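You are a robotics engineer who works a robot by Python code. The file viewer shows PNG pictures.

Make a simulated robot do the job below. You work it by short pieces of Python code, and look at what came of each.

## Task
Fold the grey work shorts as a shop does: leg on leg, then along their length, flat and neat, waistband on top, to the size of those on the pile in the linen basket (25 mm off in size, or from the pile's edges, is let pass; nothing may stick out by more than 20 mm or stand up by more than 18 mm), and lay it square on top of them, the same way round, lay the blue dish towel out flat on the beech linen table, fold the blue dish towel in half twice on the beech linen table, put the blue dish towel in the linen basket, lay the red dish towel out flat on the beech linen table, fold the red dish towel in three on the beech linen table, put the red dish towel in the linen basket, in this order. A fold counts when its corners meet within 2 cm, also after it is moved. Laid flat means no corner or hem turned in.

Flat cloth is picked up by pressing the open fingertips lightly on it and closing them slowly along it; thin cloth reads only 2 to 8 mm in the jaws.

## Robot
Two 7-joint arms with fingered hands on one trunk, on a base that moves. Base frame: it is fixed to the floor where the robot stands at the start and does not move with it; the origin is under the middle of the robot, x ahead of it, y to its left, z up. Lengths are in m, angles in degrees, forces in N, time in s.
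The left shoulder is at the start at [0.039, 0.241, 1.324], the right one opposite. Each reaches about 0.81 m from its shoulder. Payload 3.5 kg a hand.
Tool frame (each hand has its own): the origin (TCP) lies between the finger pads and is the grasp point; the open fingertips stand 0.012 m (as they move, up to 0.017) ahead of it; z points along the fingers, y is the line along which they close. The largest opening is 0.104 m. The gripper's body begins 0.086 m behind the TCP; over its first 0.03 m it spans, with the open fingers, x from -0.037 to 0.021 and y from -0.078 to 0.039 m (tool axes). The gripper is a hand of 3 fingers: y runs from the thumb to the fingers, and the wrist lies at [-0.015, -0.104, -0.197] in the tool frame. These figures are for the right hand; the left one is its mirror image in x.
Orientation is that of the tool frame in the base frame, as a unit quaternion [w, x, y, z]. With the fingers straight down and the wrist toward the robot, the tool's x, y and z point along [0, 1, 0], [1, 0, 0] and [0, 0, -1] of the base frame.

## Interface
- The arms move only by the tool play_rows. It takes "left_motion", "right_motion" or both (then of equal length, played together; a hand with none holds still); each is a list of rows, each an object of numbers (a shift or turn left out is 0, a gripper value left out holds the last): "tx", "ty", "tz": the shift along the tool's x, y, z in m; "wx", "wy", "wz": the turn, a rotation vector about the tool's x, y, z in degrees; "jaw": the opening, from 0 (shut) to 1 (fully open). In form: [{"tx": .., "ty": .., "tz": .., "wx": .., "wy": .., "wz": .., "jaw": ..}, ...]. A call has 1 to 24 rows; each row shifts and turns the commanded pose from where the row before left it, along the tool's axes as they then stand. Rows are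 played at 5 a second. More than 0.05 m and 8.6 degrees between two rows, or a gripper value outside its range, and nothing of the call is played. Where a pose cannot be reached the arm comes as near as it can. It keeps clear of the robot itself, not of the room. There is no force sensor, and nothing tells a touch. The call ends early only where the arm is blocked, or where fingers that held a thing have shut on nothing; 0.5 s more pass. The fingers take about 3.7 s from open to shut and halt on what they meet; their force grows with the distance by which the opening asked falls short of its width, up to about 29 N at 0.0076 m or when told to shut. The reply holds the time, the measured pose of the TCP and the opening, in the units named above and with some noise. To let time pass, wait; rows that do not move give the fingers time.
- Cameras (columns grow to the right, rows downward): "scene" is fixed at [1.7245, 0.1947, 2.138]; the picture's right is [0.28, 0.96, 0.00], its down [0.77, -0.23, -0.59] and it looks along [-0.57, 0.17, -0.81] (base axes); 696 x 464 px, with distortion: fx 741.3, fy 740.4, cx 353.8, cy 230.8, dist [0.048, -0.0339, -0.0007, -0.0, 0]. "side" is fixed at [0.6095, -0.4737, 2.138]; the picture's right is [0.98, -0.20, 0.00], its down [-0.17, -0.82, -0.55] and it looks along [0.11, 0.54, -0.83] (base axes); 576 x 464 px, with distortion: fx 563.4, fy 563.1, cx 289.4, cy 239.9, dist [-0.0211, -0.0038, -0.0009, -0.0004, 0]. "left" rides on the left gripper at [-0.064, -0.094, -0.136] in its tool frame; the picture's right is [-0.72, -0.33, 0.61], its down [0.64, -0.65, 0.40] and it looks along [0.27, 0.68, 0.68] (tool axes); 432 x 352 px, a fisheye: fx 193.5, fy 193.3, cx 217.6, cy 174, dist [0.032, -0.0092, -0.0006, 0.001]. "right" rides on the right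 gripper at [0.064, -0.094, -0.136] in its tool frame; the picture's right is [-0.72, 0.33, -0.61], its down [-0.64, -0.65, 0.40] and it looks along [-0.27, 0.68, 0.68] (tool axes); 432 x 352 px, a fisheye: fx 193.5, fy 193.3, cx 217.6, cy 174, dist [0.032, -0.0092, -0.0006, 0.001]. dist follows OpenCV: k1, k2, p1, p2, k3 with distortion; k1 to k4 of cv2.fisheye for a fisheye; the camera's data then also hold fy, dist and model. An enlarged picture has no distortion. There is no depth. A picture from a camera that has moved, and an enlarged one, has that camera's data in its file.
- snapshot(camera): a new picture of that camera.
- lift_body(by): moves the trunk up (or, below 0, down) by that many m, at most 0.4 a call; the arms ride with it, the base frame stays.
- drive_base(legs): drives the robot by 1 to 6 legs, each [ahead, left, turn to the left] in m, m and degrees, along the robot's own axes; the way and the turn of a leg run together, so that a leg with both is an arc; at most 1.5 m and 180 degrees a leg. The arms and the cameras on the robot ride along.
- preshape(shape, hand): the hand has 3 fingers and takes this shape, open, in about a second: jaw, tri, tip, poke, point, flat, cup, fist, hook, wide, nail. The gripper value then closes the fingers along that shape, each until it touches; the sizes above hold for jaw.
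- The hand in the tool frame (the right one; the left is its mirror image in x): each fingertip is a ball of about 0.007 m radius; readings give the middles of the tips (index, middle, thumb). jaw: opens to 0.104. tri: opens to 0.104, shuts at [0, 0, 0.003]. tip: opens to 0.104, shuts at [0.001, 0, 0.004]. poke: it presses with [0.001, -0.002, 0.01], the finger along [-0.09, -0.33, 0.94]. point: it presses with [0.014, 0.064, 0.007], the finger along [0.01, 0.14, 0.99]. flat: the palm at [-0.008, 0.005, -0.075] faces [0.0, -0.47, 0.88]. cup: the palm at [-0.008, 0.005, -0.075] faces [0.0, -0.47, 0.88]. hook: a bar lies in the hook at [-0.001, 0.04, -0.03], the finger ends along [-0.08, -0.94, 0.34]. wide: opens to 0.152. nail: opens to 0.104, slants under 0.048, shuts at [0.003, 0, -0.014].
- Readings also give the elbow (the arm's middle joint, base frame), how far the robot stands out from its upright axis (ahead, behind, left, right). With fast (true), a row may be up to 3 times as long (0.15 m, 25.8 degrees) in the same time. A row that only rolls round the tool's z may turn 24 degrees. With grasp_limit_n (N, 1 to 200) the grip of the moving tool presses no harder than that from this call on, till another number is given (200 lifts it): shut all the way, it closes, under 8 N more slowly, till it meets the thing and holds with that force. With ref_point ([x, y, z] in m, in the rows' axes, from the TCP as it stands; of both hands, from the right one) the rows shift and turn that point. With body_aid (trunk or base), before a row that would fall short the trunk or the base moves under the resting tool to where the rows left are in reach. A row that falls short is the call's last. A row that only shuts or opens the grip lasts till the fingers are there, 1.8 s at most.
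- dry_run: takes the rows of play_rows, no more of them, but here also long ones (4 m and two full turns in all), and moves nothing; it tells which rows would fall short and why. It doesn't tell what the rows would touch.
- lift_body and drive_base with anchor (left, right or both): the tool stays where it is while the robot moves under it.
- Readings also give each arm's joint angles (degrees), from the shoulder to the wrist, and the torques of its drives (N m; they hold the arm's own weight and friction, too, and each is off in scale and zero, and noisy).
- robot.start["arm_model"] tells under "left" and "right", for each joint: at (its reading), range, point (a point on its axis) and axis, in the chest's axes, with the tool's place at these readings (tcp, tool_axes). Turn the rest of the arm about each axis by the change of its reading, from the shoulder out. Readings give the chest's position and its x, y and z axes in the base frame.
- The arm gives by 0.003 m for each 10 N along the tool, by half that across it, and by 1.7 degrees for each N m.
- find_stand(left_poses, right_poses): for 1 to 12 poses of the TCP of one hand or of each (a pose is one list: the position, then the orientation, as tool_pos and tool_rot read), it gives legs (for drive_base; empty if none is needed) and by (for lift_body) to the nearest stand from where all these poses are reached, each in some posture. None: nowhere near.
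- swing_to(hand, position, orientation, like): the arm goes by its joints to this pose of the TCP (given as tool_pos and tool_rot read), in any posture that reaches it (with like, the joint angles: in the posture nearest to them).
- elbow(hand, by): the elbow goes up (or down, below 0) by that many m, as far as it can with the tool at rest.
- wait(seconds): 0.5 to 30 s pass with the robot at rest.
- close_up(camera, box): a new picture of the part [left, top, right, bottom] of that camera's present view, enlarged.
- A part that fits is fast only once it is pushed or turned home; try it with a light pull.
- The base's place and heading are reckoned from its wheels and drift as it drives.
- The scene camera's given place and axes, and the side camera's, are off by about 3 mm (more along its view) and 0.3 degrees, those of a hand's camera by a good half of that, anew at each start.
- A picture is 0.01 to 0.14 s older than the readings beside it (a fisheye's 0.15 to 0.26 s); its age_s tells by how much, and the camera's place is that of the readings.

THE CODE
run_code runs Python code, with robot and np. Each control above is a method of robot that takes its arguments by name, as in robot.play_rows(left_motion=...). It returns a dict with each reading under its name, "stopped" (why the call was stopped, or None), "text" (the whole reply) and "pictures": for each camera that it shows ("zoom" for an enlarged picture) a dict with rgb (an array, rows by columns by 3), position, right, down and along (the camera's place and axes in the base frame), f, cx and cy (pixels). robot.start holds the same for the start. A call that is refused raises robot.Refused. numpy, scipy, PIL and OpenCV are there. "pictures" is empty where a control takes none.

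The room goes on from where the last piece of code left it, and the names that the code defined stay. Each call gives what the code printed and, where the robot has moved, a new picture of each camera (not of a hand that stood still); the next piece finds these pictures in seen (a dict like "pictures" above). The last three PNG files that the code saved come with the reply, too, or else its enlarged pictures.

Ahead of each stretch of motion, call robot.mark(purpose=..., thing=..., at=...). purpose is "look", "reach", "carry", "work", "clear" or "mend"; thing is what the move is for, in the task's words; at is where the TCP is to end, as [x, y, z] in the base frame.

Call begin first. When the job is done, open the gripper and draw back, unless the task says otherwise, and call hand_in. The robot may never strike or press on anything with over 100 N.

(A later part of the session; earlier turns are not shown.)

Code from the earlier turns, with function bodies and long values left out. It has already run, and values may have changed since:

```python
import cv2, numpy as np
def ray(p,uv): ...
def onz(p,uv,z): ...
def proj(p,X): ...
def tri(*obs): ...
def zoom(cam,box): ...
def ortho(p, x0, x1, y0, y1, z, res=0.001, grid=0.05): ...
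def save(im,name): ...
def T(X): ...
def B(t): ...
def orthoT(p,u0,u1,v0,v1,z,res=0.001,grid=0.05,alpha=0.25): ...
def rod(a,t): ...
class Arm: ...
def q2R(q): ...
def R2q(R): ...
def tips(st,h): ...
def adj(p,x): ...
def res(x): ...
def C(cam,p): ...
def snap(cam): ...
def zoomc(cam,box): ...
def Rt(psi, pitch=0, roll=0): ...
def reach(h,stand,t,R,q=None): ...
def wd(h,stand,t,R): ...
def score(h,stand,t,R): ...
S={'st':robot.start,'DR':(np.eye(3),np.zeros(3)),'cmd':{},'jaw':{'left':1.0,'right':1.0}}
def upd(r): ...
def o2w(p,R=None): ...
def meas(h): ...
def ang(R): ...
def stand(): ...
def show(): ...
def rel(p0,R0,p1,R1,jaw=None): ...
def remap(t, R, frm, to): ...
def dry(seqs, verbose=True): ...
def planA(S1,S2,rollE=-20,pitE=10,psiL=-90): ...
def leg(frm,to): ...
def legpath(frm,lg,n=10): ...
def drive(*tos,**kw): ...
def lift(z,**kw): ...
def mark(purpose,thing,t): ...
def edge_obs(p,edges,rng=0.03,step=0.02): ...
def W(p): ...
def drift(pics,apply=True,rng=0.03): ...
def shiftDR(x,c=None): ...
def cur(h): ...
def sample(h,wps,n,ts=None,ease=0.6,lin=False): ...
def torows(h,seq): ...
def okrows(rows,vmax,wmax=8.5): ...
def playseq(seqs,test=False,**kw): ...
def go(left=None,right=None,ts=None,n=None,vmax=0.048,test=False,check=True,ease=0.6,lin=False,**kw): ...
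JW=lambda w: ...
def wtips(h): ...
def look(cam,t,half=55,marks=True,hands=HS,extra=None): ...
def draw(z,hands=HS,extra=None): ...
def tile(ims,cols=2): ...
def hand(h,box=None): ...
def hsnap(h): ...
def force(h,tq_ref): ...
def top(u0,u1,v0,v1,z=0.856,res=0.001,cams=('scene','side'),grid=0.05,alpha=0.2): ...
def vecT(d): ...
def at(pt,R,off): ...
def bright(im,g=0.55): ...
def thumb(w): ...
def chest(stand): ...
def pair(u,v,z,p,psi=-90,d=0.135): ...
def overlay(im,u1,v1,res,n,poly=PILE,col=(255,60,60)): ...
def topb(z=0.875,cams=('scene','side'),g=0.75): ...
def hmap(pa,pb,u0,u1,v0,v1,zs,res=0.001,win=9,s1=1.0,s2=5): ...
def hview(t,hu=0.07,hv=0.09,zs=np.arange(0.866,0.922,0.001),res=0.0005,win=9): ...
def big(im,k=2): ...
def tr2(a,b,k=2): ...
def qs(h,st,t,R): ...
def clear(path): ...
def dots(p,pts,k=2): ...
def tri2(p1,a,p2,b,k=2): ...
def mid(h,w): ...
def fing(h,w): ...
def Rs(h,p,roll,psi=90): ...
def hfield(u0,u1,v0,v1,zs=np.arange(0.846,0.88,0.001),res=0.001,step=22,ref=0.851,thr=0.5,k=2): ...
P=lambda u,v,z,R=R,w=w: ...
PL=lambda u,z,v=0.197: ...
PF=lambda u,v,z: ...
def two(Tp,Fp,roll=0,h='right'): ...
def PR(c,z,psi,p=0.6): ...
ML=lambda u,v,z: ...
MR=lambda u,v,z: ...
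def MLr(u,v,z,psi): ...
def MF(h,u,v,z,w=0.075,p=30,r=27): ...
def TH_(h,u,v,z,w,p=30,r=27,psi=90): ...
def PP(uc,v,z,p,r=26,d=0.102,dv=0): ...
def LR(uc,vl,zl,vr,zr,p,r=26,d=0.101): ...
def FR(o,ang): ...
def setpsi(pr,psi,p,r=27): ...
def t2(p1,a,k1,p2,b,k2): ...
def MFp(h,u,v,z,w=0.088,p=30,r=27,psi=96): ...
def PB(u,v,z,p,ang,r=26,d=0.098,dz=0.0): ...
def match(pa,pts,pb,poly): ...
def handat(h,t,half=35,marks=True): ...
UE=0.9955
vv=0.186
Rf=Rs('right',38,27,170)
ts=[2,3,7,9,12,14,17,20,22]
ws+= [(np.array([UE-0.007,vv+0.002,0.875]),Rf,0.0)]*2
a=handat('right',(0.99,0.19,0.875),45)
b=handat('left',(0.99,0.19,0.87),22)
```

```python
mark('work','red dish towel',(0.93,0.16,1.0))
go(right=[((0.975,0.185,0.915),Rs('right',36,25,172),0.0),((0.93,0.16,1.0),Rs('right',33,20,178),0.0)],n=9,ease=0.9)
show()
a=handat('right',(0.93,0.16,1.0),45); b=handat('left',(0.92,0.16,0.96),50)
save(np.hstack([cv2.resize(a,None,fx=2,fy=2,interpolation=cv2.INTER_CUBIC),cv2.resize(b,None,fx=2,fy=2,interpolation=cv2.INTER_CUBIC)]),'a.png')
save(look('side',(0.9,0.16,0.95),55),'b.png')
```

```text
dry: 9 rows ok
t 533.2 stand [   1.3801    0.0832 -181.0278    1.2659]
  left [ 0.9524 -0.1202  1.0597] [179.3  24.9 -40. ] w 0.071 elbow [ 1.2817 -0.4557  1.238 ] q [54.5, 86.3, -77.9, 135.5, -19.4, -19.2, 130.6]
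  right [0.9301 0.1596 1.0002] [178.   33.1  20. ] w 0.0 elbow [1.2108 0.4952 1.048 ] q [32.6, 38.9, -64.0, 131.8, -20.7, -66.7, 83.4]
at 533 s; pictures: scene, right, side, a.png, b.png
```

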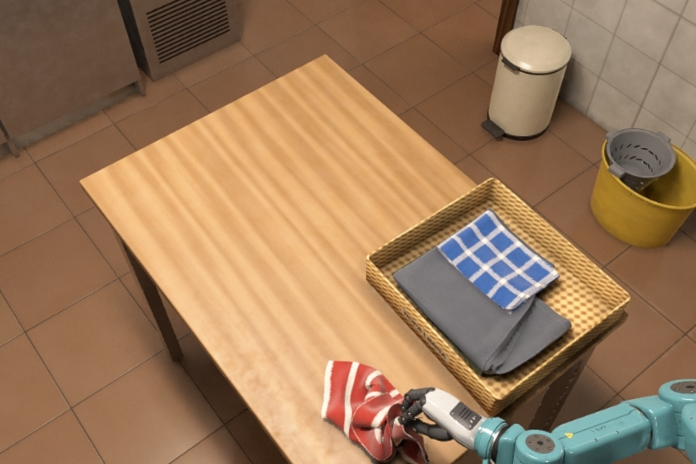

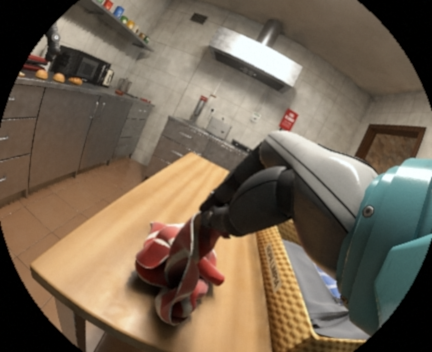

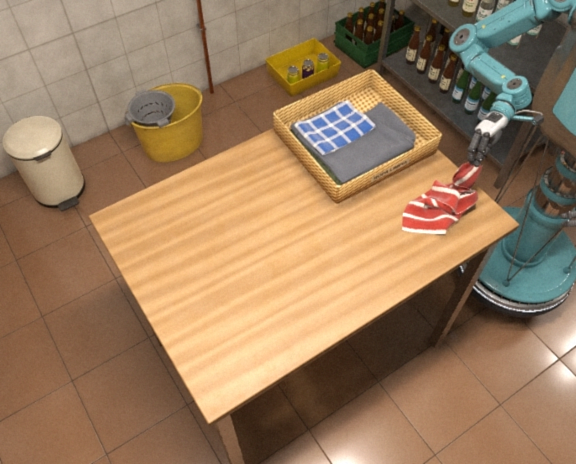

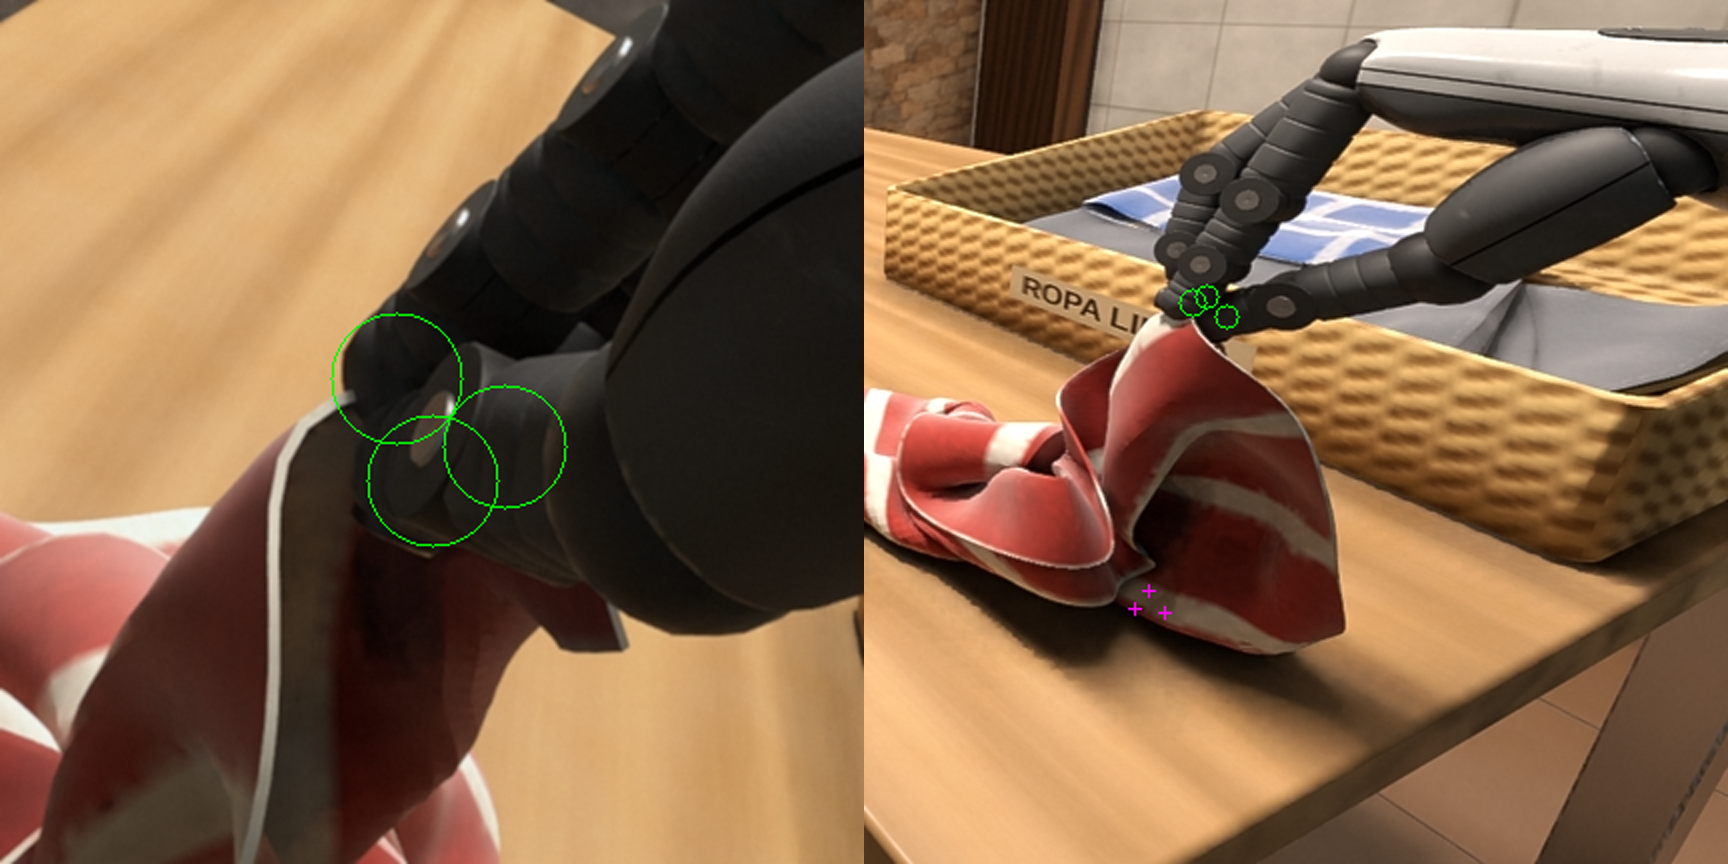

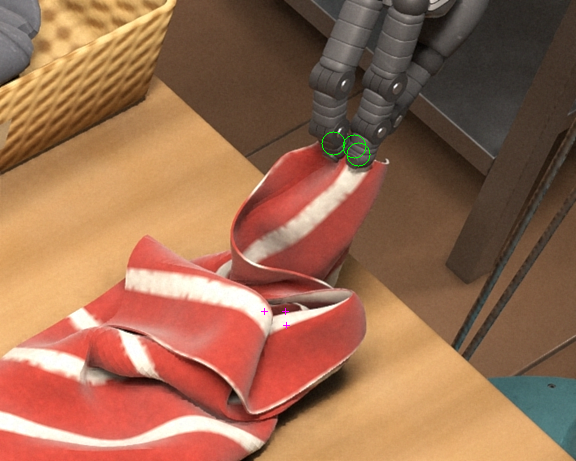

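```python
am=robot.start['arm_model']['right']; print(am['point'][0], am['slides'])
print([k for k in S['st'].keys()])
for z_,p_,u_ in ((1.25,45,0.86),(1.30,50,0.86),(1.36,60,0.84),(1.40,65,0.84)):
    print(z_,go(right=[((u_,0.15,z_),Rs('right',p_,25,180),0.0)],test=True))
```

```text
[0.02, -0.1735, 0.0] [False, False, False, False, False, False, False]
['stopped', 'text', 'clock', 'left_tool_pos', 'left_tool_rot', 'left_width', 'left_shape', 'left_fingertips', 'left_joint angles', 'left_joint torques', 'left_elbow', 'right_tool_pos', 'right_tool_rot', 'right_width', 'right_shape', 'right_fingertips', 'right_joint angles', 'right_joint torques', 'right_elbow', "right joints allow a turn about the tool's z of", 'trunk travel left (down, up)', 'robot x, y, heading', 'stands out', 'chest position', 'chest axes', 'pictures']
dry: 7 rows ok
1.25 True
dry: 9 rows ok
1.3 True
dry: 10 rows ok
1.36 True
dry: 12 rows ok
1.4 True
at 533 s; pictures: scene, side
```

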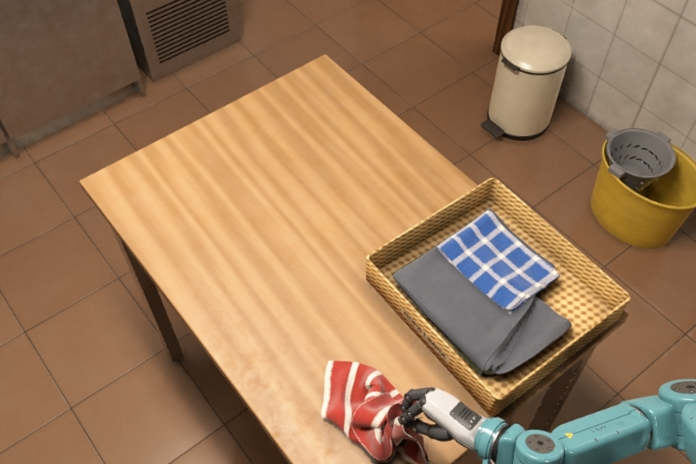

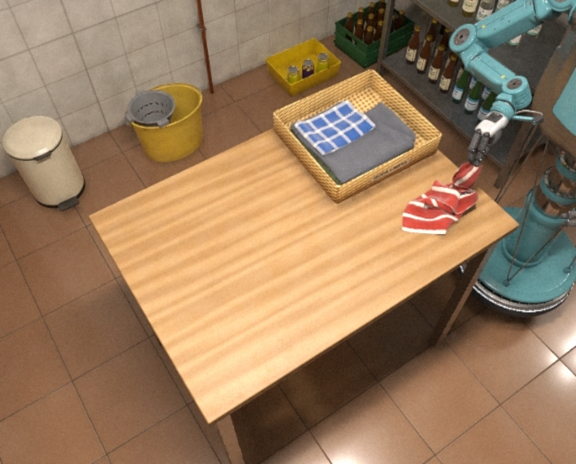

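```python
print(S['st']['trunk travel left (down, up)'])
mark('work','red dish towel',(0.85,0.15,1.35))
go(right=[((0.88,0.15,1.15),Rs('right',38,22,180),0.0),((0.85,0.15,1.35),Rs('right',50,25,180),0.0)],n=18,ease=0.9)
show()
l=W(hsnap('left')); r=W(hsnap('right'))
save(np.hstack([cv2.resize(l['rgb'],None,fx=2,fy=2,interpolation=cv2.INTER_CUBIC),cv2.resize(r['rgb'],None,fx=2,fy=2,interpolation=cv2.INTER_CUBIC)]),'a.png')
save(look('side',(0.85,0.15,1.1),110),'b.png')
```

```text
[-0.36, 0.394]
dry: 18 rows ok
t 537.3 stand [   1.3801    0.0832 -181.0278    1.2665]
  left [ 0.9524 -0.1201  1.0596] [179.3  24.9 -40. ] w 0.071 elbow [ 1.2817 -0.4557  1.238 ] q [54.4, 86.2, -77.9, 135.4, -19.7, -19.2, 130.8]
  right [0.8495 0.1506 1.3503] [179.7  49.8  25.1] w 0.0 elbow [1.0732 0.4607 1.203 ] q [77.2, 29.8, -43.7, 125.0, 21.0, -76.0, 65.3]
at 539 s; pictures: scene, right, side, a.png, b.png
```

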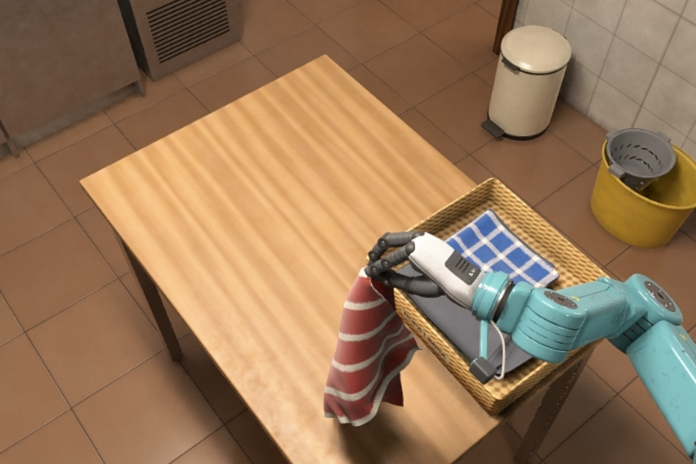

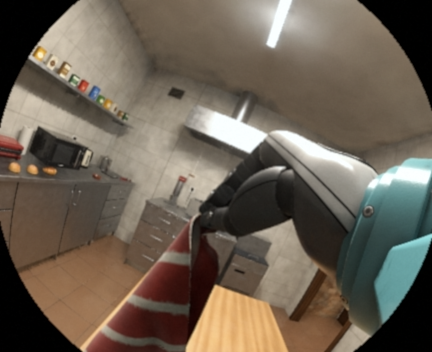

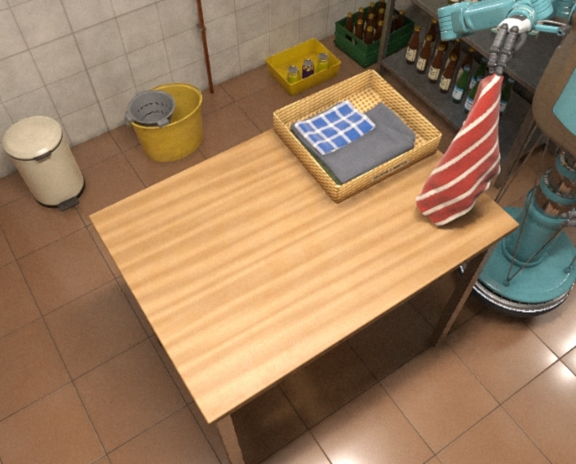

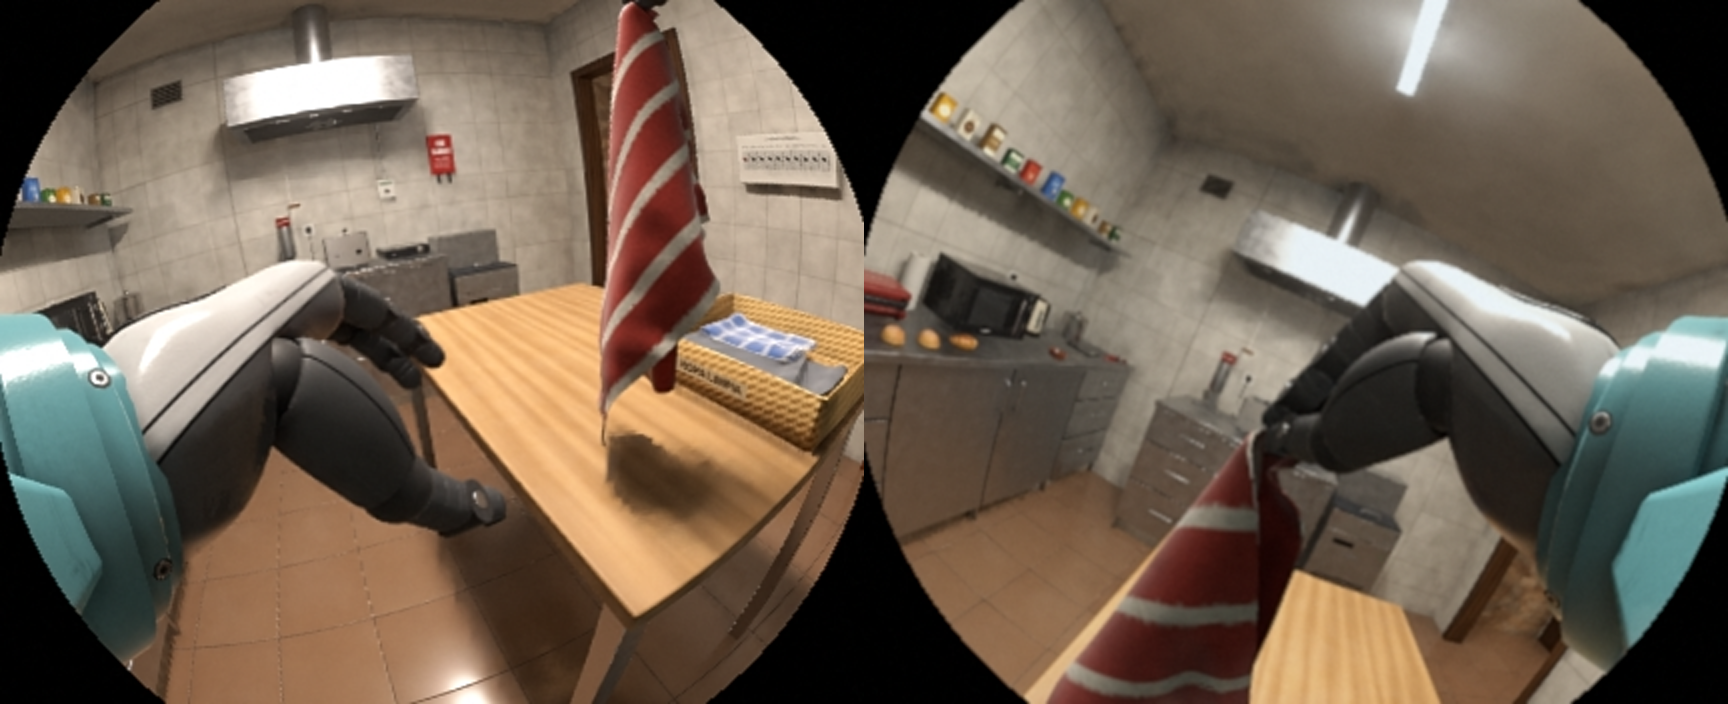

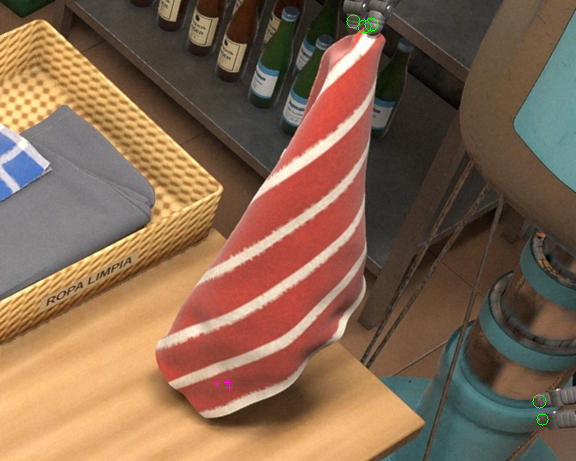

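```python
a=look('scene',(0.87,0.17,1.08),85,marks=False); zA=S['zscene']
b=look('side',(0.87,0.17,1.08),60,marks=False); zS=S['zside']
m=min(len(a),len(b)); save(np.hstack([a[:m],b[:m]]),'a.png')
c=handat('left',(0.88,0.17,1.08),70,marks=False); zL=S['zleft']
d=handat('right',(0.88,0.17,1.15),70,marks=False); zR=S['zright']
save(np.hstack([cv2.resize(c,None,fx=2,fy=2,interpolation=cv2.INTER_CUBIC),cv2.resize(d,None,fx=2,fy=2,interpolation=cv2.INTER_CUBIC)]),'b.png')
save(cv2.resize(a,None,fx=2,fy=2,interpolation=cv2.INTER_CUBIC),'c.png')
```

```text
at 543 s; pictures: a.png, b.png, c.png
```

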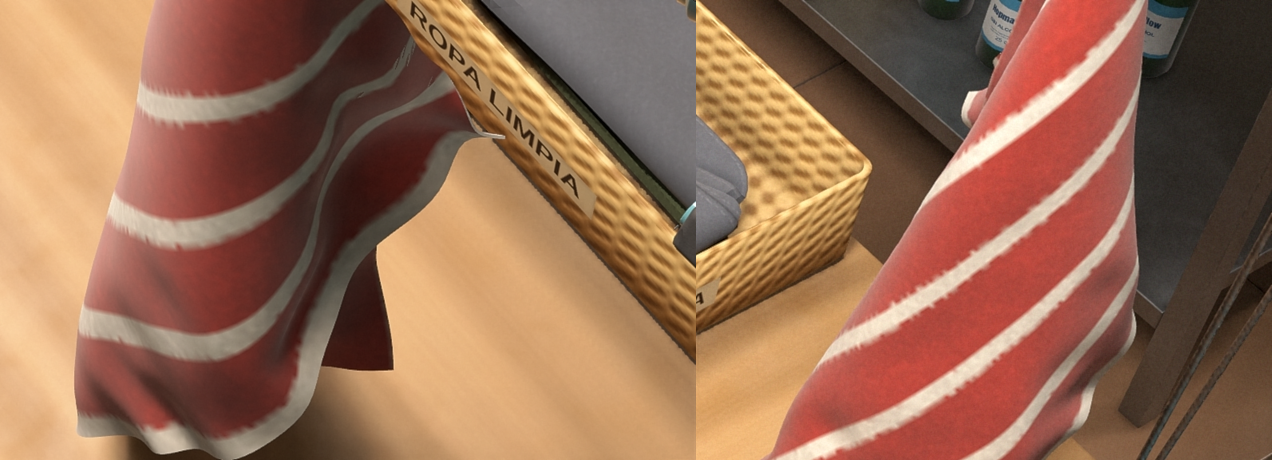

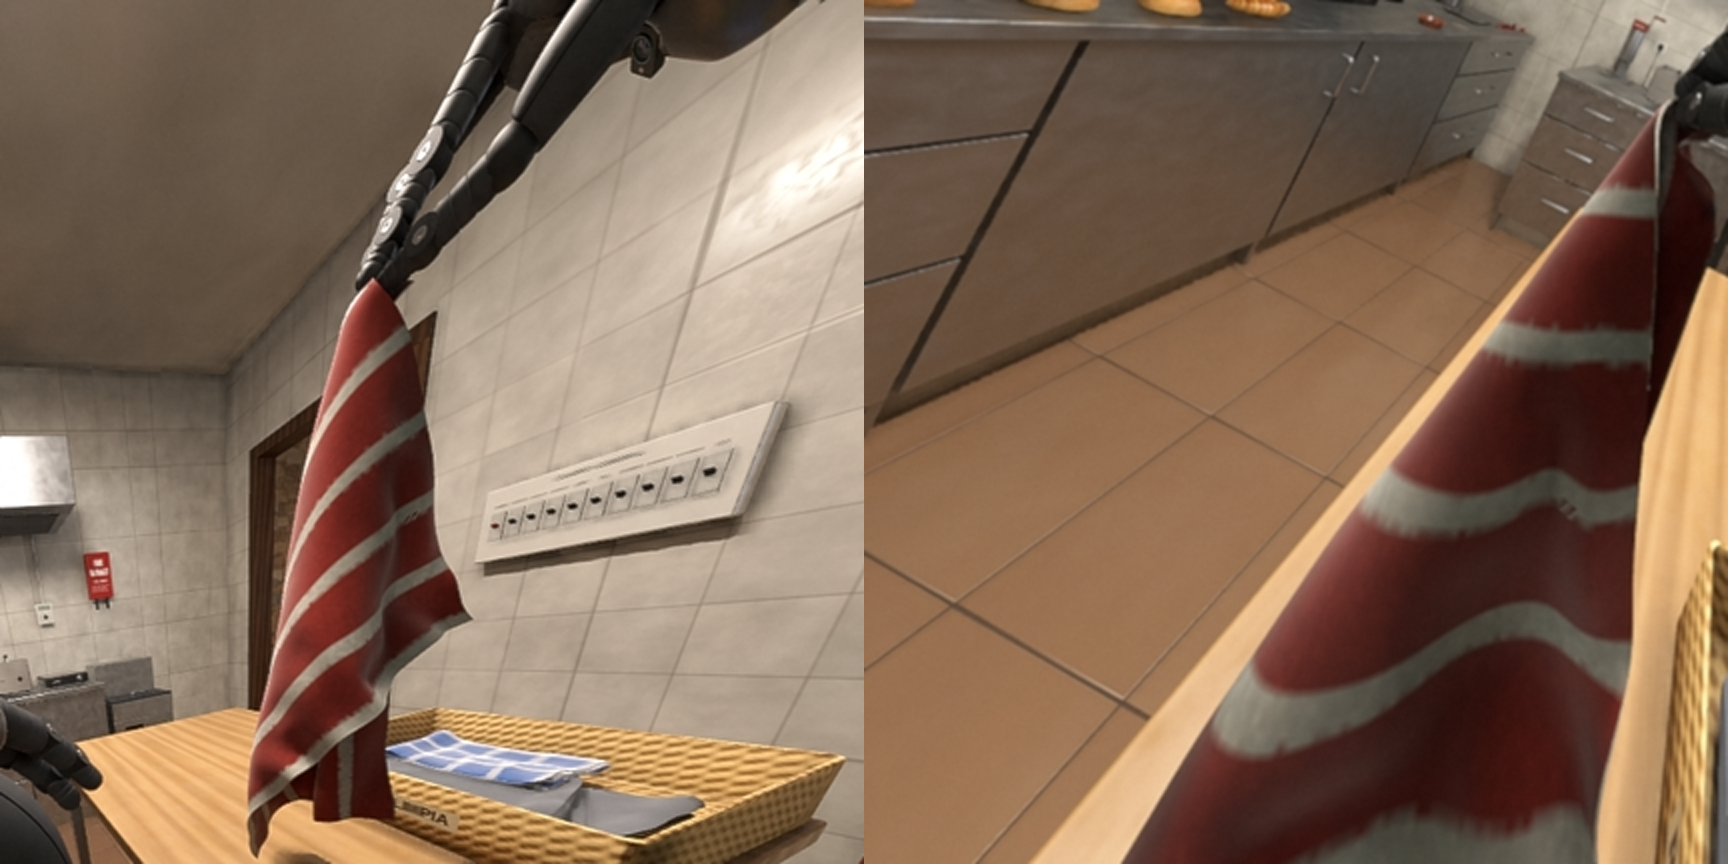

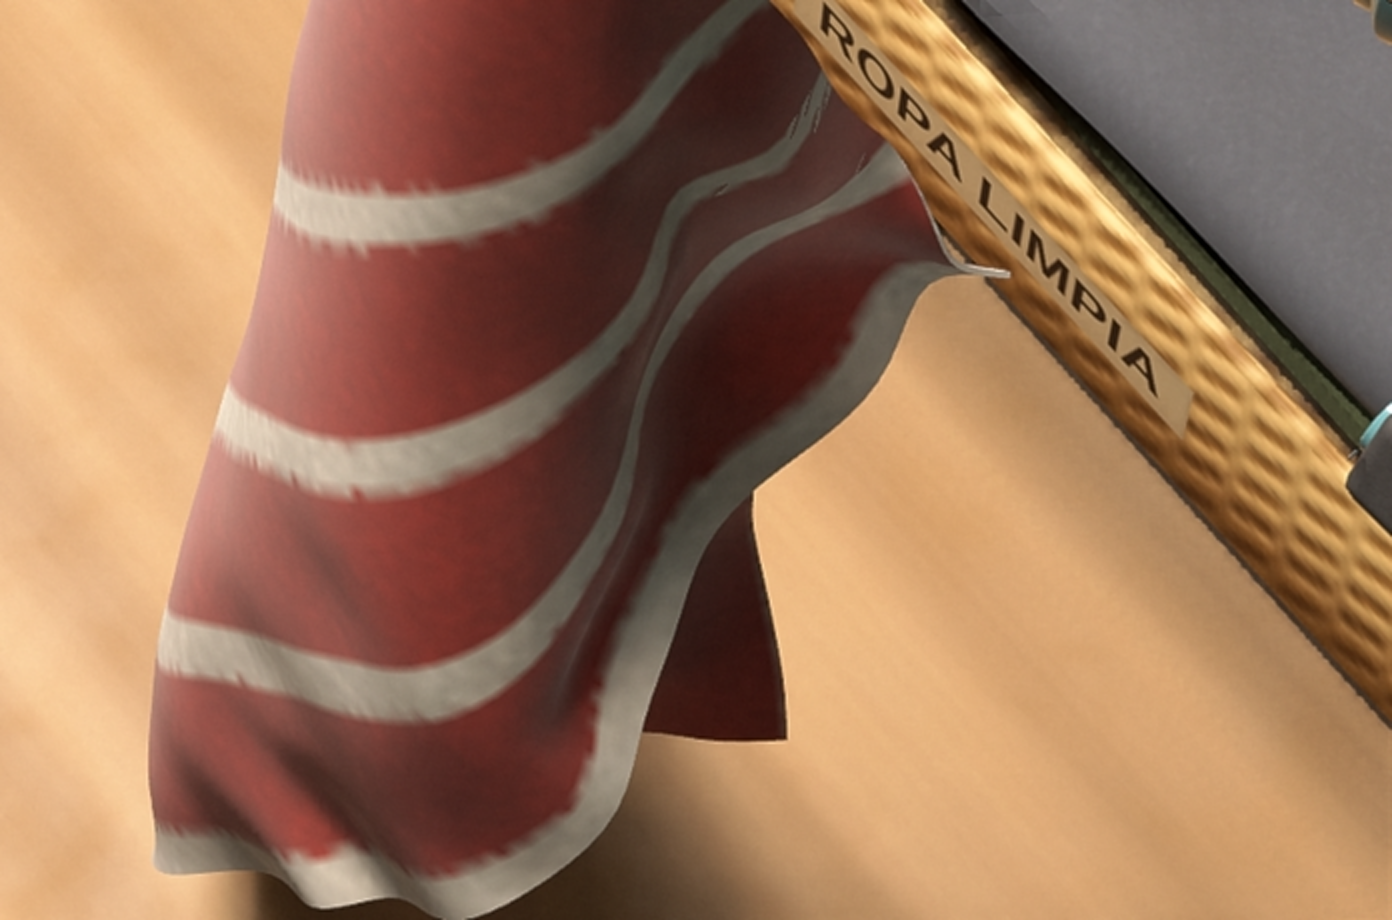

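```python
print('D',t2(zA,(1008,275),2,zL,(470,618),2))
print('stripe1 end',t2(zA,(900,160),2,zL,(443,563),2))
print('stripe2 end',t2(zA,(828,80),2,zL,(432,500),2))
print('white hem'); match(zA,[(480,140),(460,147),(448,175),(425,210),(378,246),(345,290),(320,365)],zL,np.array([(470,618),(440,640),(400,672),(388,690),(385,712),(350,740),(300,778),(268,805)])/2)
print('C',t2(zA,(787,740),2,zL,(392,820),2))
for ps,rl,p_,uu,vv_ in ((150,0,40,0.85,0.18),(135,0,40,0.85,0.2),(120,0,30,0.85,0.2),(110,10,30,0.85,0.2),(135,-15,40,0.85,0.2)):
    print(ps,rl,p_,go(right=[((uu,vv_,1.34),Rs('right',p_,rl,ps),0.0)],test=True))
```

```text
D (array([0.8917, 0.2245, 1.1244]), [0.0004, 0.0004])
stripe1 end (array([0.8773, 0.2065, 1.1685]), [0.0004, 0.0004])
stripe2 end (array([0.8741, 0.1889, 1.2124]), [0.0003, 0.0003])
white hem
   (480, 140) [226. 316.] [0.8833 0.2205 1.1149] 0.0
   (460, 147) [219. 321.] [0.8784 0.2153 1.1082] 0.0
   (448, 175) [219. 321.] [0.8848 0.2037 1.1091] 0.0
   (425, 210) [215. 324.] [0.8897 0.1884 1.107 ] 0.0
   (378, 246) [203. 334.] [0.8857 0.1696 1.0942] 0.0
   (345, 290) [196. 343.] [0.8879 0.1522 1.0828] 0.0
   (320, 365) [196. 343.] [0.907  0.1239 1.089 ] 0.0
C (array([0.8816, 0.1896, 0.9453]), [0.001, 0.001])
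dry: 8 rows ok
150 0 40 True
dry: 10 rows ok
135 0 40 True
dry: 13 rows ok
120 0 30 True
dry: 13 rows ok
110 10 30 True
dry: 12 rows ok
135 -15 40 True
at 543 s; pictures: scene, side
```

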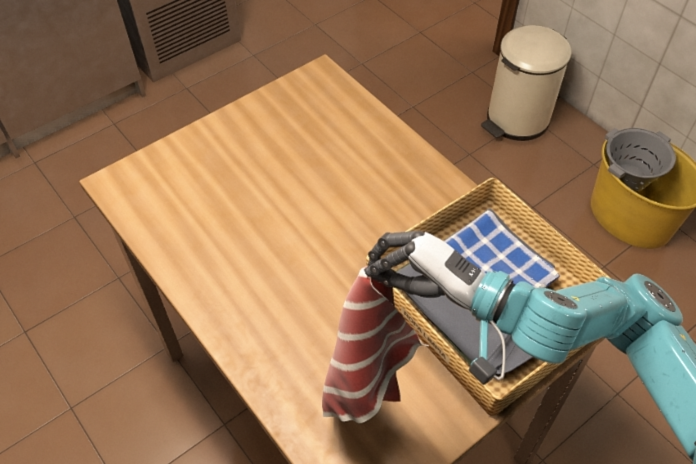

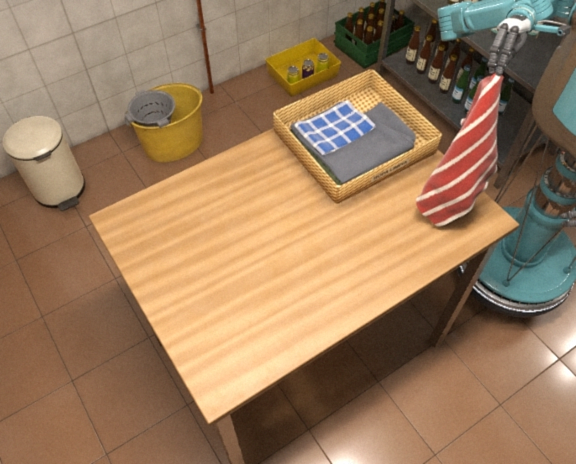

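```python
def vB(v): return B(np.array(v,float))-B(np.zeros(3))
def RZY(zh,ze,tilt):
    # tool z: heading zh, elevation ze; tool y: horizontal to the left of z, tilted up by tilt
    a,e,t=np.radians([zh,ze,tilt]); z=np.array([np.cos(a)*np.cos(e),np.sin(a)*np.cos(e),np.sin(e)])
    l=np.array([-np.sin(a),np.cos(a),0]); up=np.cross(z,l); y=np.cos(t)*l+np.sin(t)*up
    return np.stack([vB(np.cross(y,z)),vB(y),vB(z)],1)
RLr=RZY(140,-8,30); print(ang(RLr))
Lw=[((0.99,0.0,1.11),RLr,JW(0.06))]; Rw=[((0.82,0.17,1.36),Rs('right',45,-15,140),0.0)]
print(go(left=Lw,right=Rw,n=16,test=True))
for zh in (140,155,170,185):
    print(zh,go(left=[((0.90,0.13,1.125),RZY(zh,0,30),JW(0.06))],test=True))
```

```text
[-134.5939   29.6786  -80.7823]
dry: 16 rows left hand would fall short: row 8, 9, 11 (row 8: joint 4 at its end (1 is at the shoulder); short by 0.012 m and 4.0 degrees; another posture of the arm reaches the last pose; with body_aid the robot looks for a place from which the rows are in reach)
left fingertips at the last pose, as now bent (base frame): [[1.456, 0.168, 1.136], [1.455, 0.159, 1.121], [1.493, 0.229, 1.089]]
right fingertips at the last pose, as now bent (base frame): [[1.264, 0.314, 1.358], [1.27, 0.327, 1.362], [1.273, 0.317, 1.354]]
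False
dry: 8 rows ok
140 True
dry: 10 rows ok
155 True
dry: 11 rows ok
170 True
dry: 13 rows ok
185 True
at 543 s; pictures: scene, side
```

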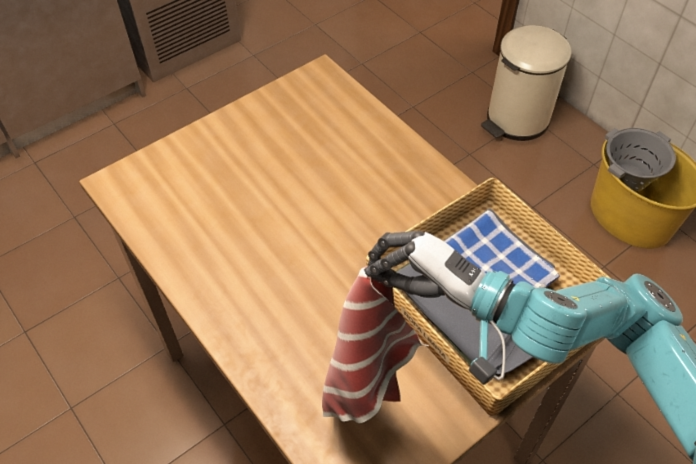

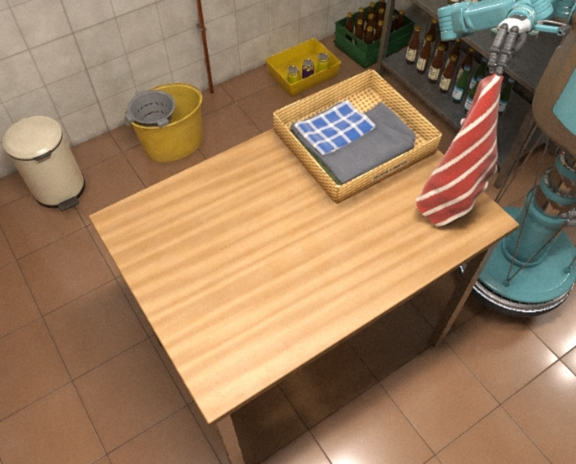

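```python
Lw=[((0.94,0.01,1.10),RZY(145,-8,30),JW(0.06))]; Rw=[((0.78,0.16,1.36),Rs('right',45,-12,138),0.0)]
mark('reach','red dish towel',Lw[0][0])
go(left=Lw,right=Rw,n=18,ease=1.0)
show()
a=look('scene',(0.82,0.14,1.1),120,marks=False)
b=look('side',(0.82,0.14,1.1),100,marks=False)
m=min(len(a),len(b)); save(np.hstack([a[:m],b[:m]]),'a.png')
l=W(hsnap('left')); r=W(hsnap('right'))
save(np.hstack([cv2.resize(l['rgb'],None,fx=2,fy=2,interpolation=cv2.INTER_CUBIC),cv2.resize(r['rgb'],None,fx=2,fy=2,interpolation=cv2.INTER_CUBIC)]),'b.png')
```

```text
dry: 18 rows ok
t 546.8 stand [   1.3801    0.0832 -181.0278    1.266 ]
  left [0.9404 0.0097 1.1   ] [-129.7   29.6  -80.6] w 0.0597 elbow [ 1.1918 -0.3166  1.045 ] q [34.8, 37.6, -78.6, 131.9, -62.8, -81.7, 143.8]
  right [0.7798 0.1595 1.3589] [138.4  44.9 -12.3] w 0.0 elbow [1.0721 0.2291 1.378 ] q [118.8, -13.7, -95.4, 49.1, 29.8, -114.2, 76.8]
at 548 s; pictures: scene, right, left, side, a.png, b.png
```

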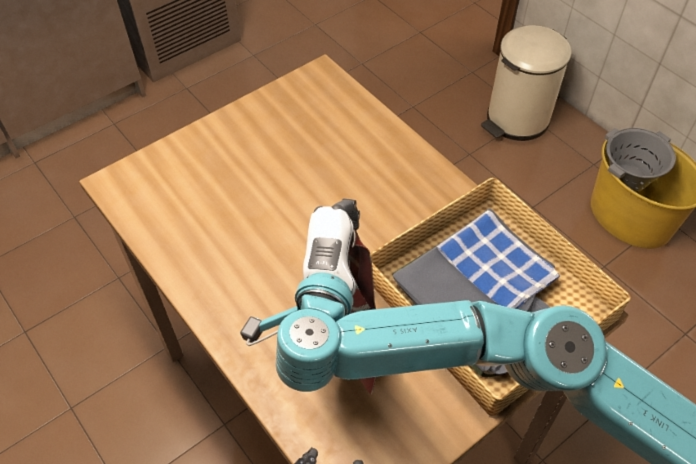

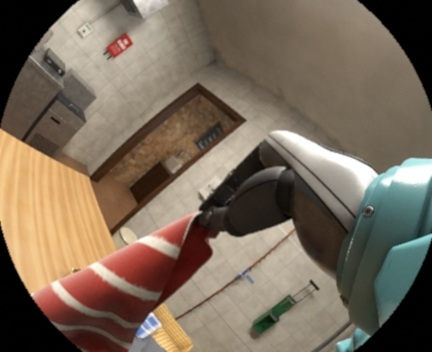

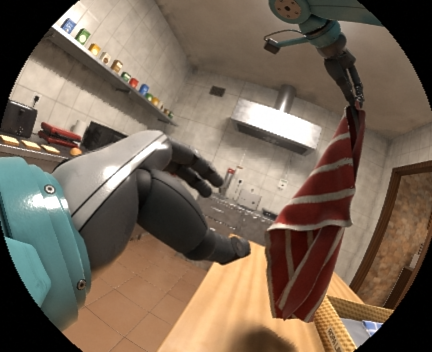

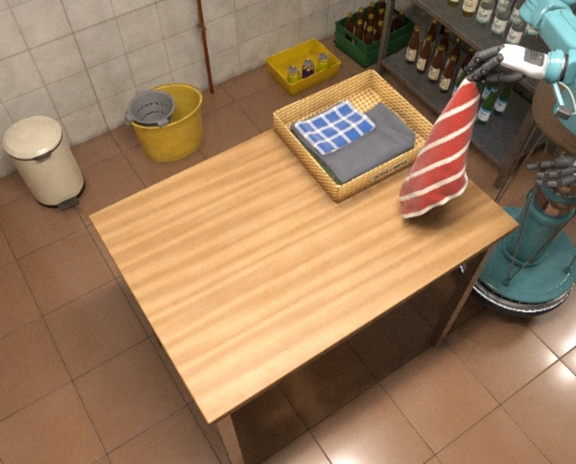

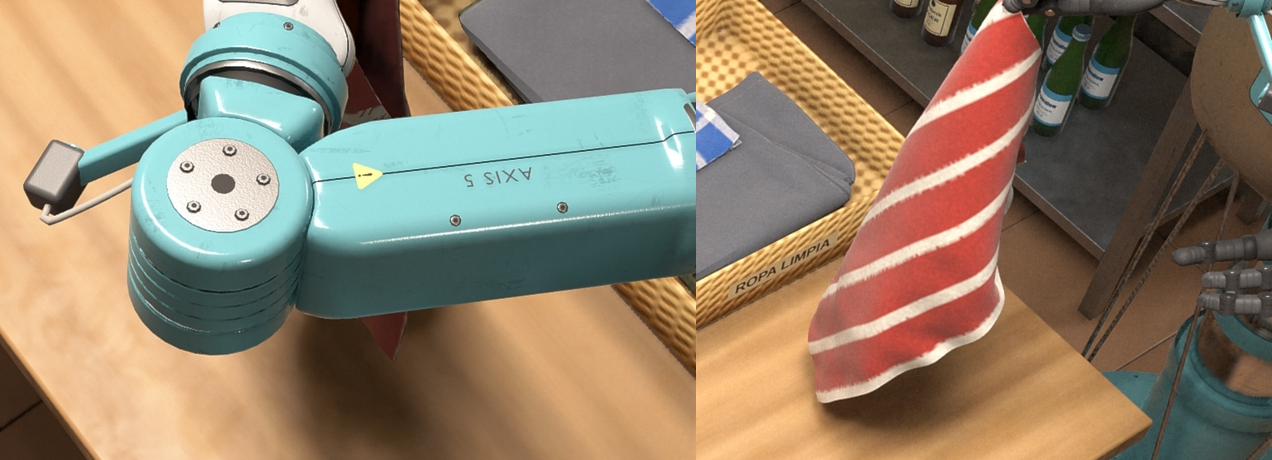

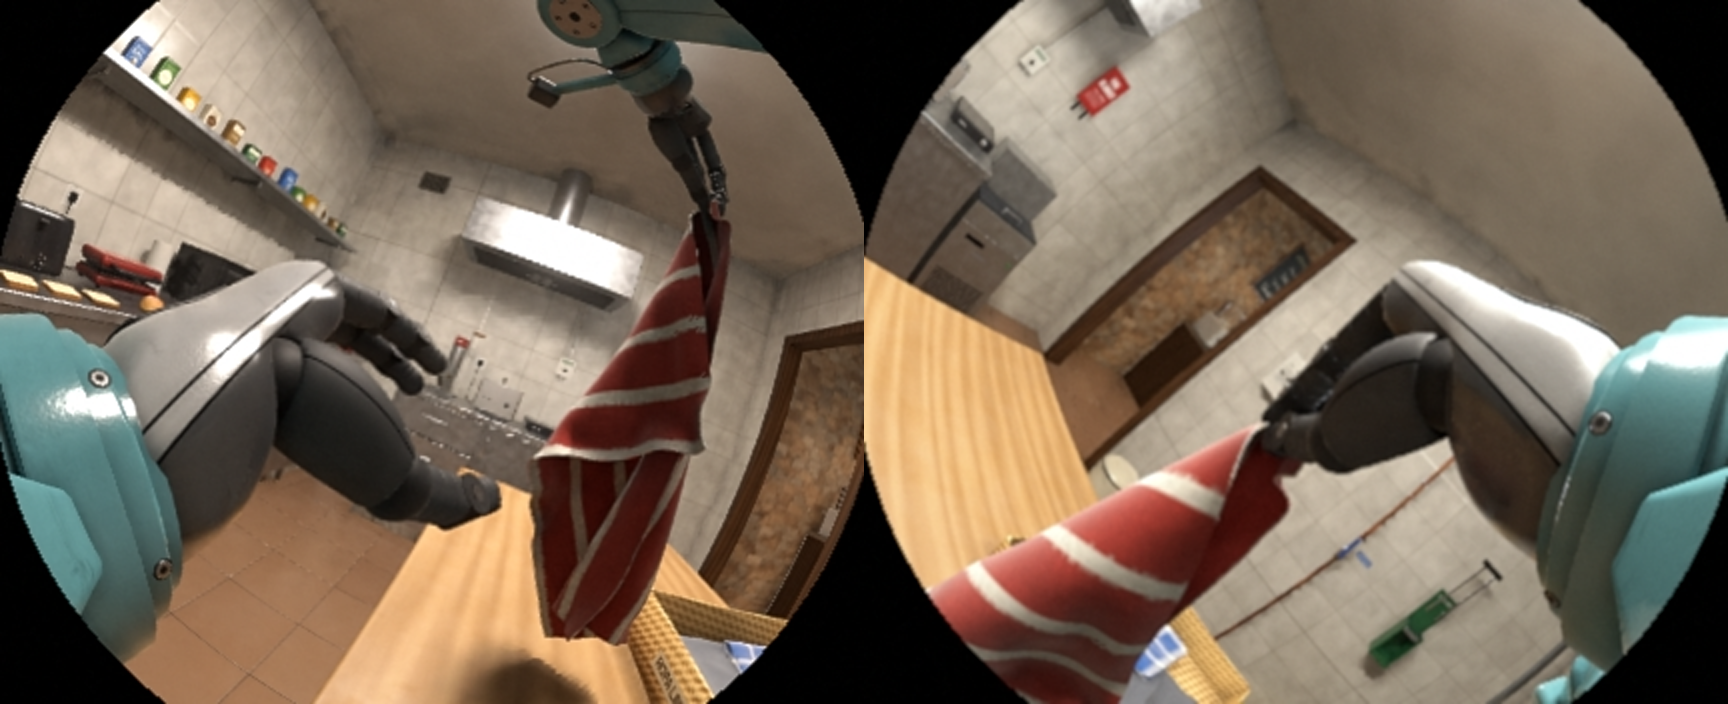

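```python
l=W(hsnap('left')); r=W(hsnap('right'))
zL=W(zoom('left',[250,130,400,280])); zR=W(zoom('right',[70,232,190,352]))
b=look('side',(0.83,0.14,1.13),50,marks=False); zS=S['zside']
save(np.hstack([cv2.resize(zL['rgb'],None,fx=2,fy=2,interpolation=cv2.INTER_CUBIC),cv2.resize(zR['rgb'],None,fx=2,fy=2,interpolation=cv2.INTER_CUBIC)]),'a.png')
save(np.hstack([cv2.resize(l['rgb'],None,fx=2,fy=2,interpolation=cv2.INTER_CUBIC),cv2.resize(r['rgb'],None,fx=2,fy=2,interpolation=cv2.INTER_CUBIC)]),'b.png')
save(b,'c.png')
```

```text
at 548 s; pictures: a.png, b.png, c.png
```

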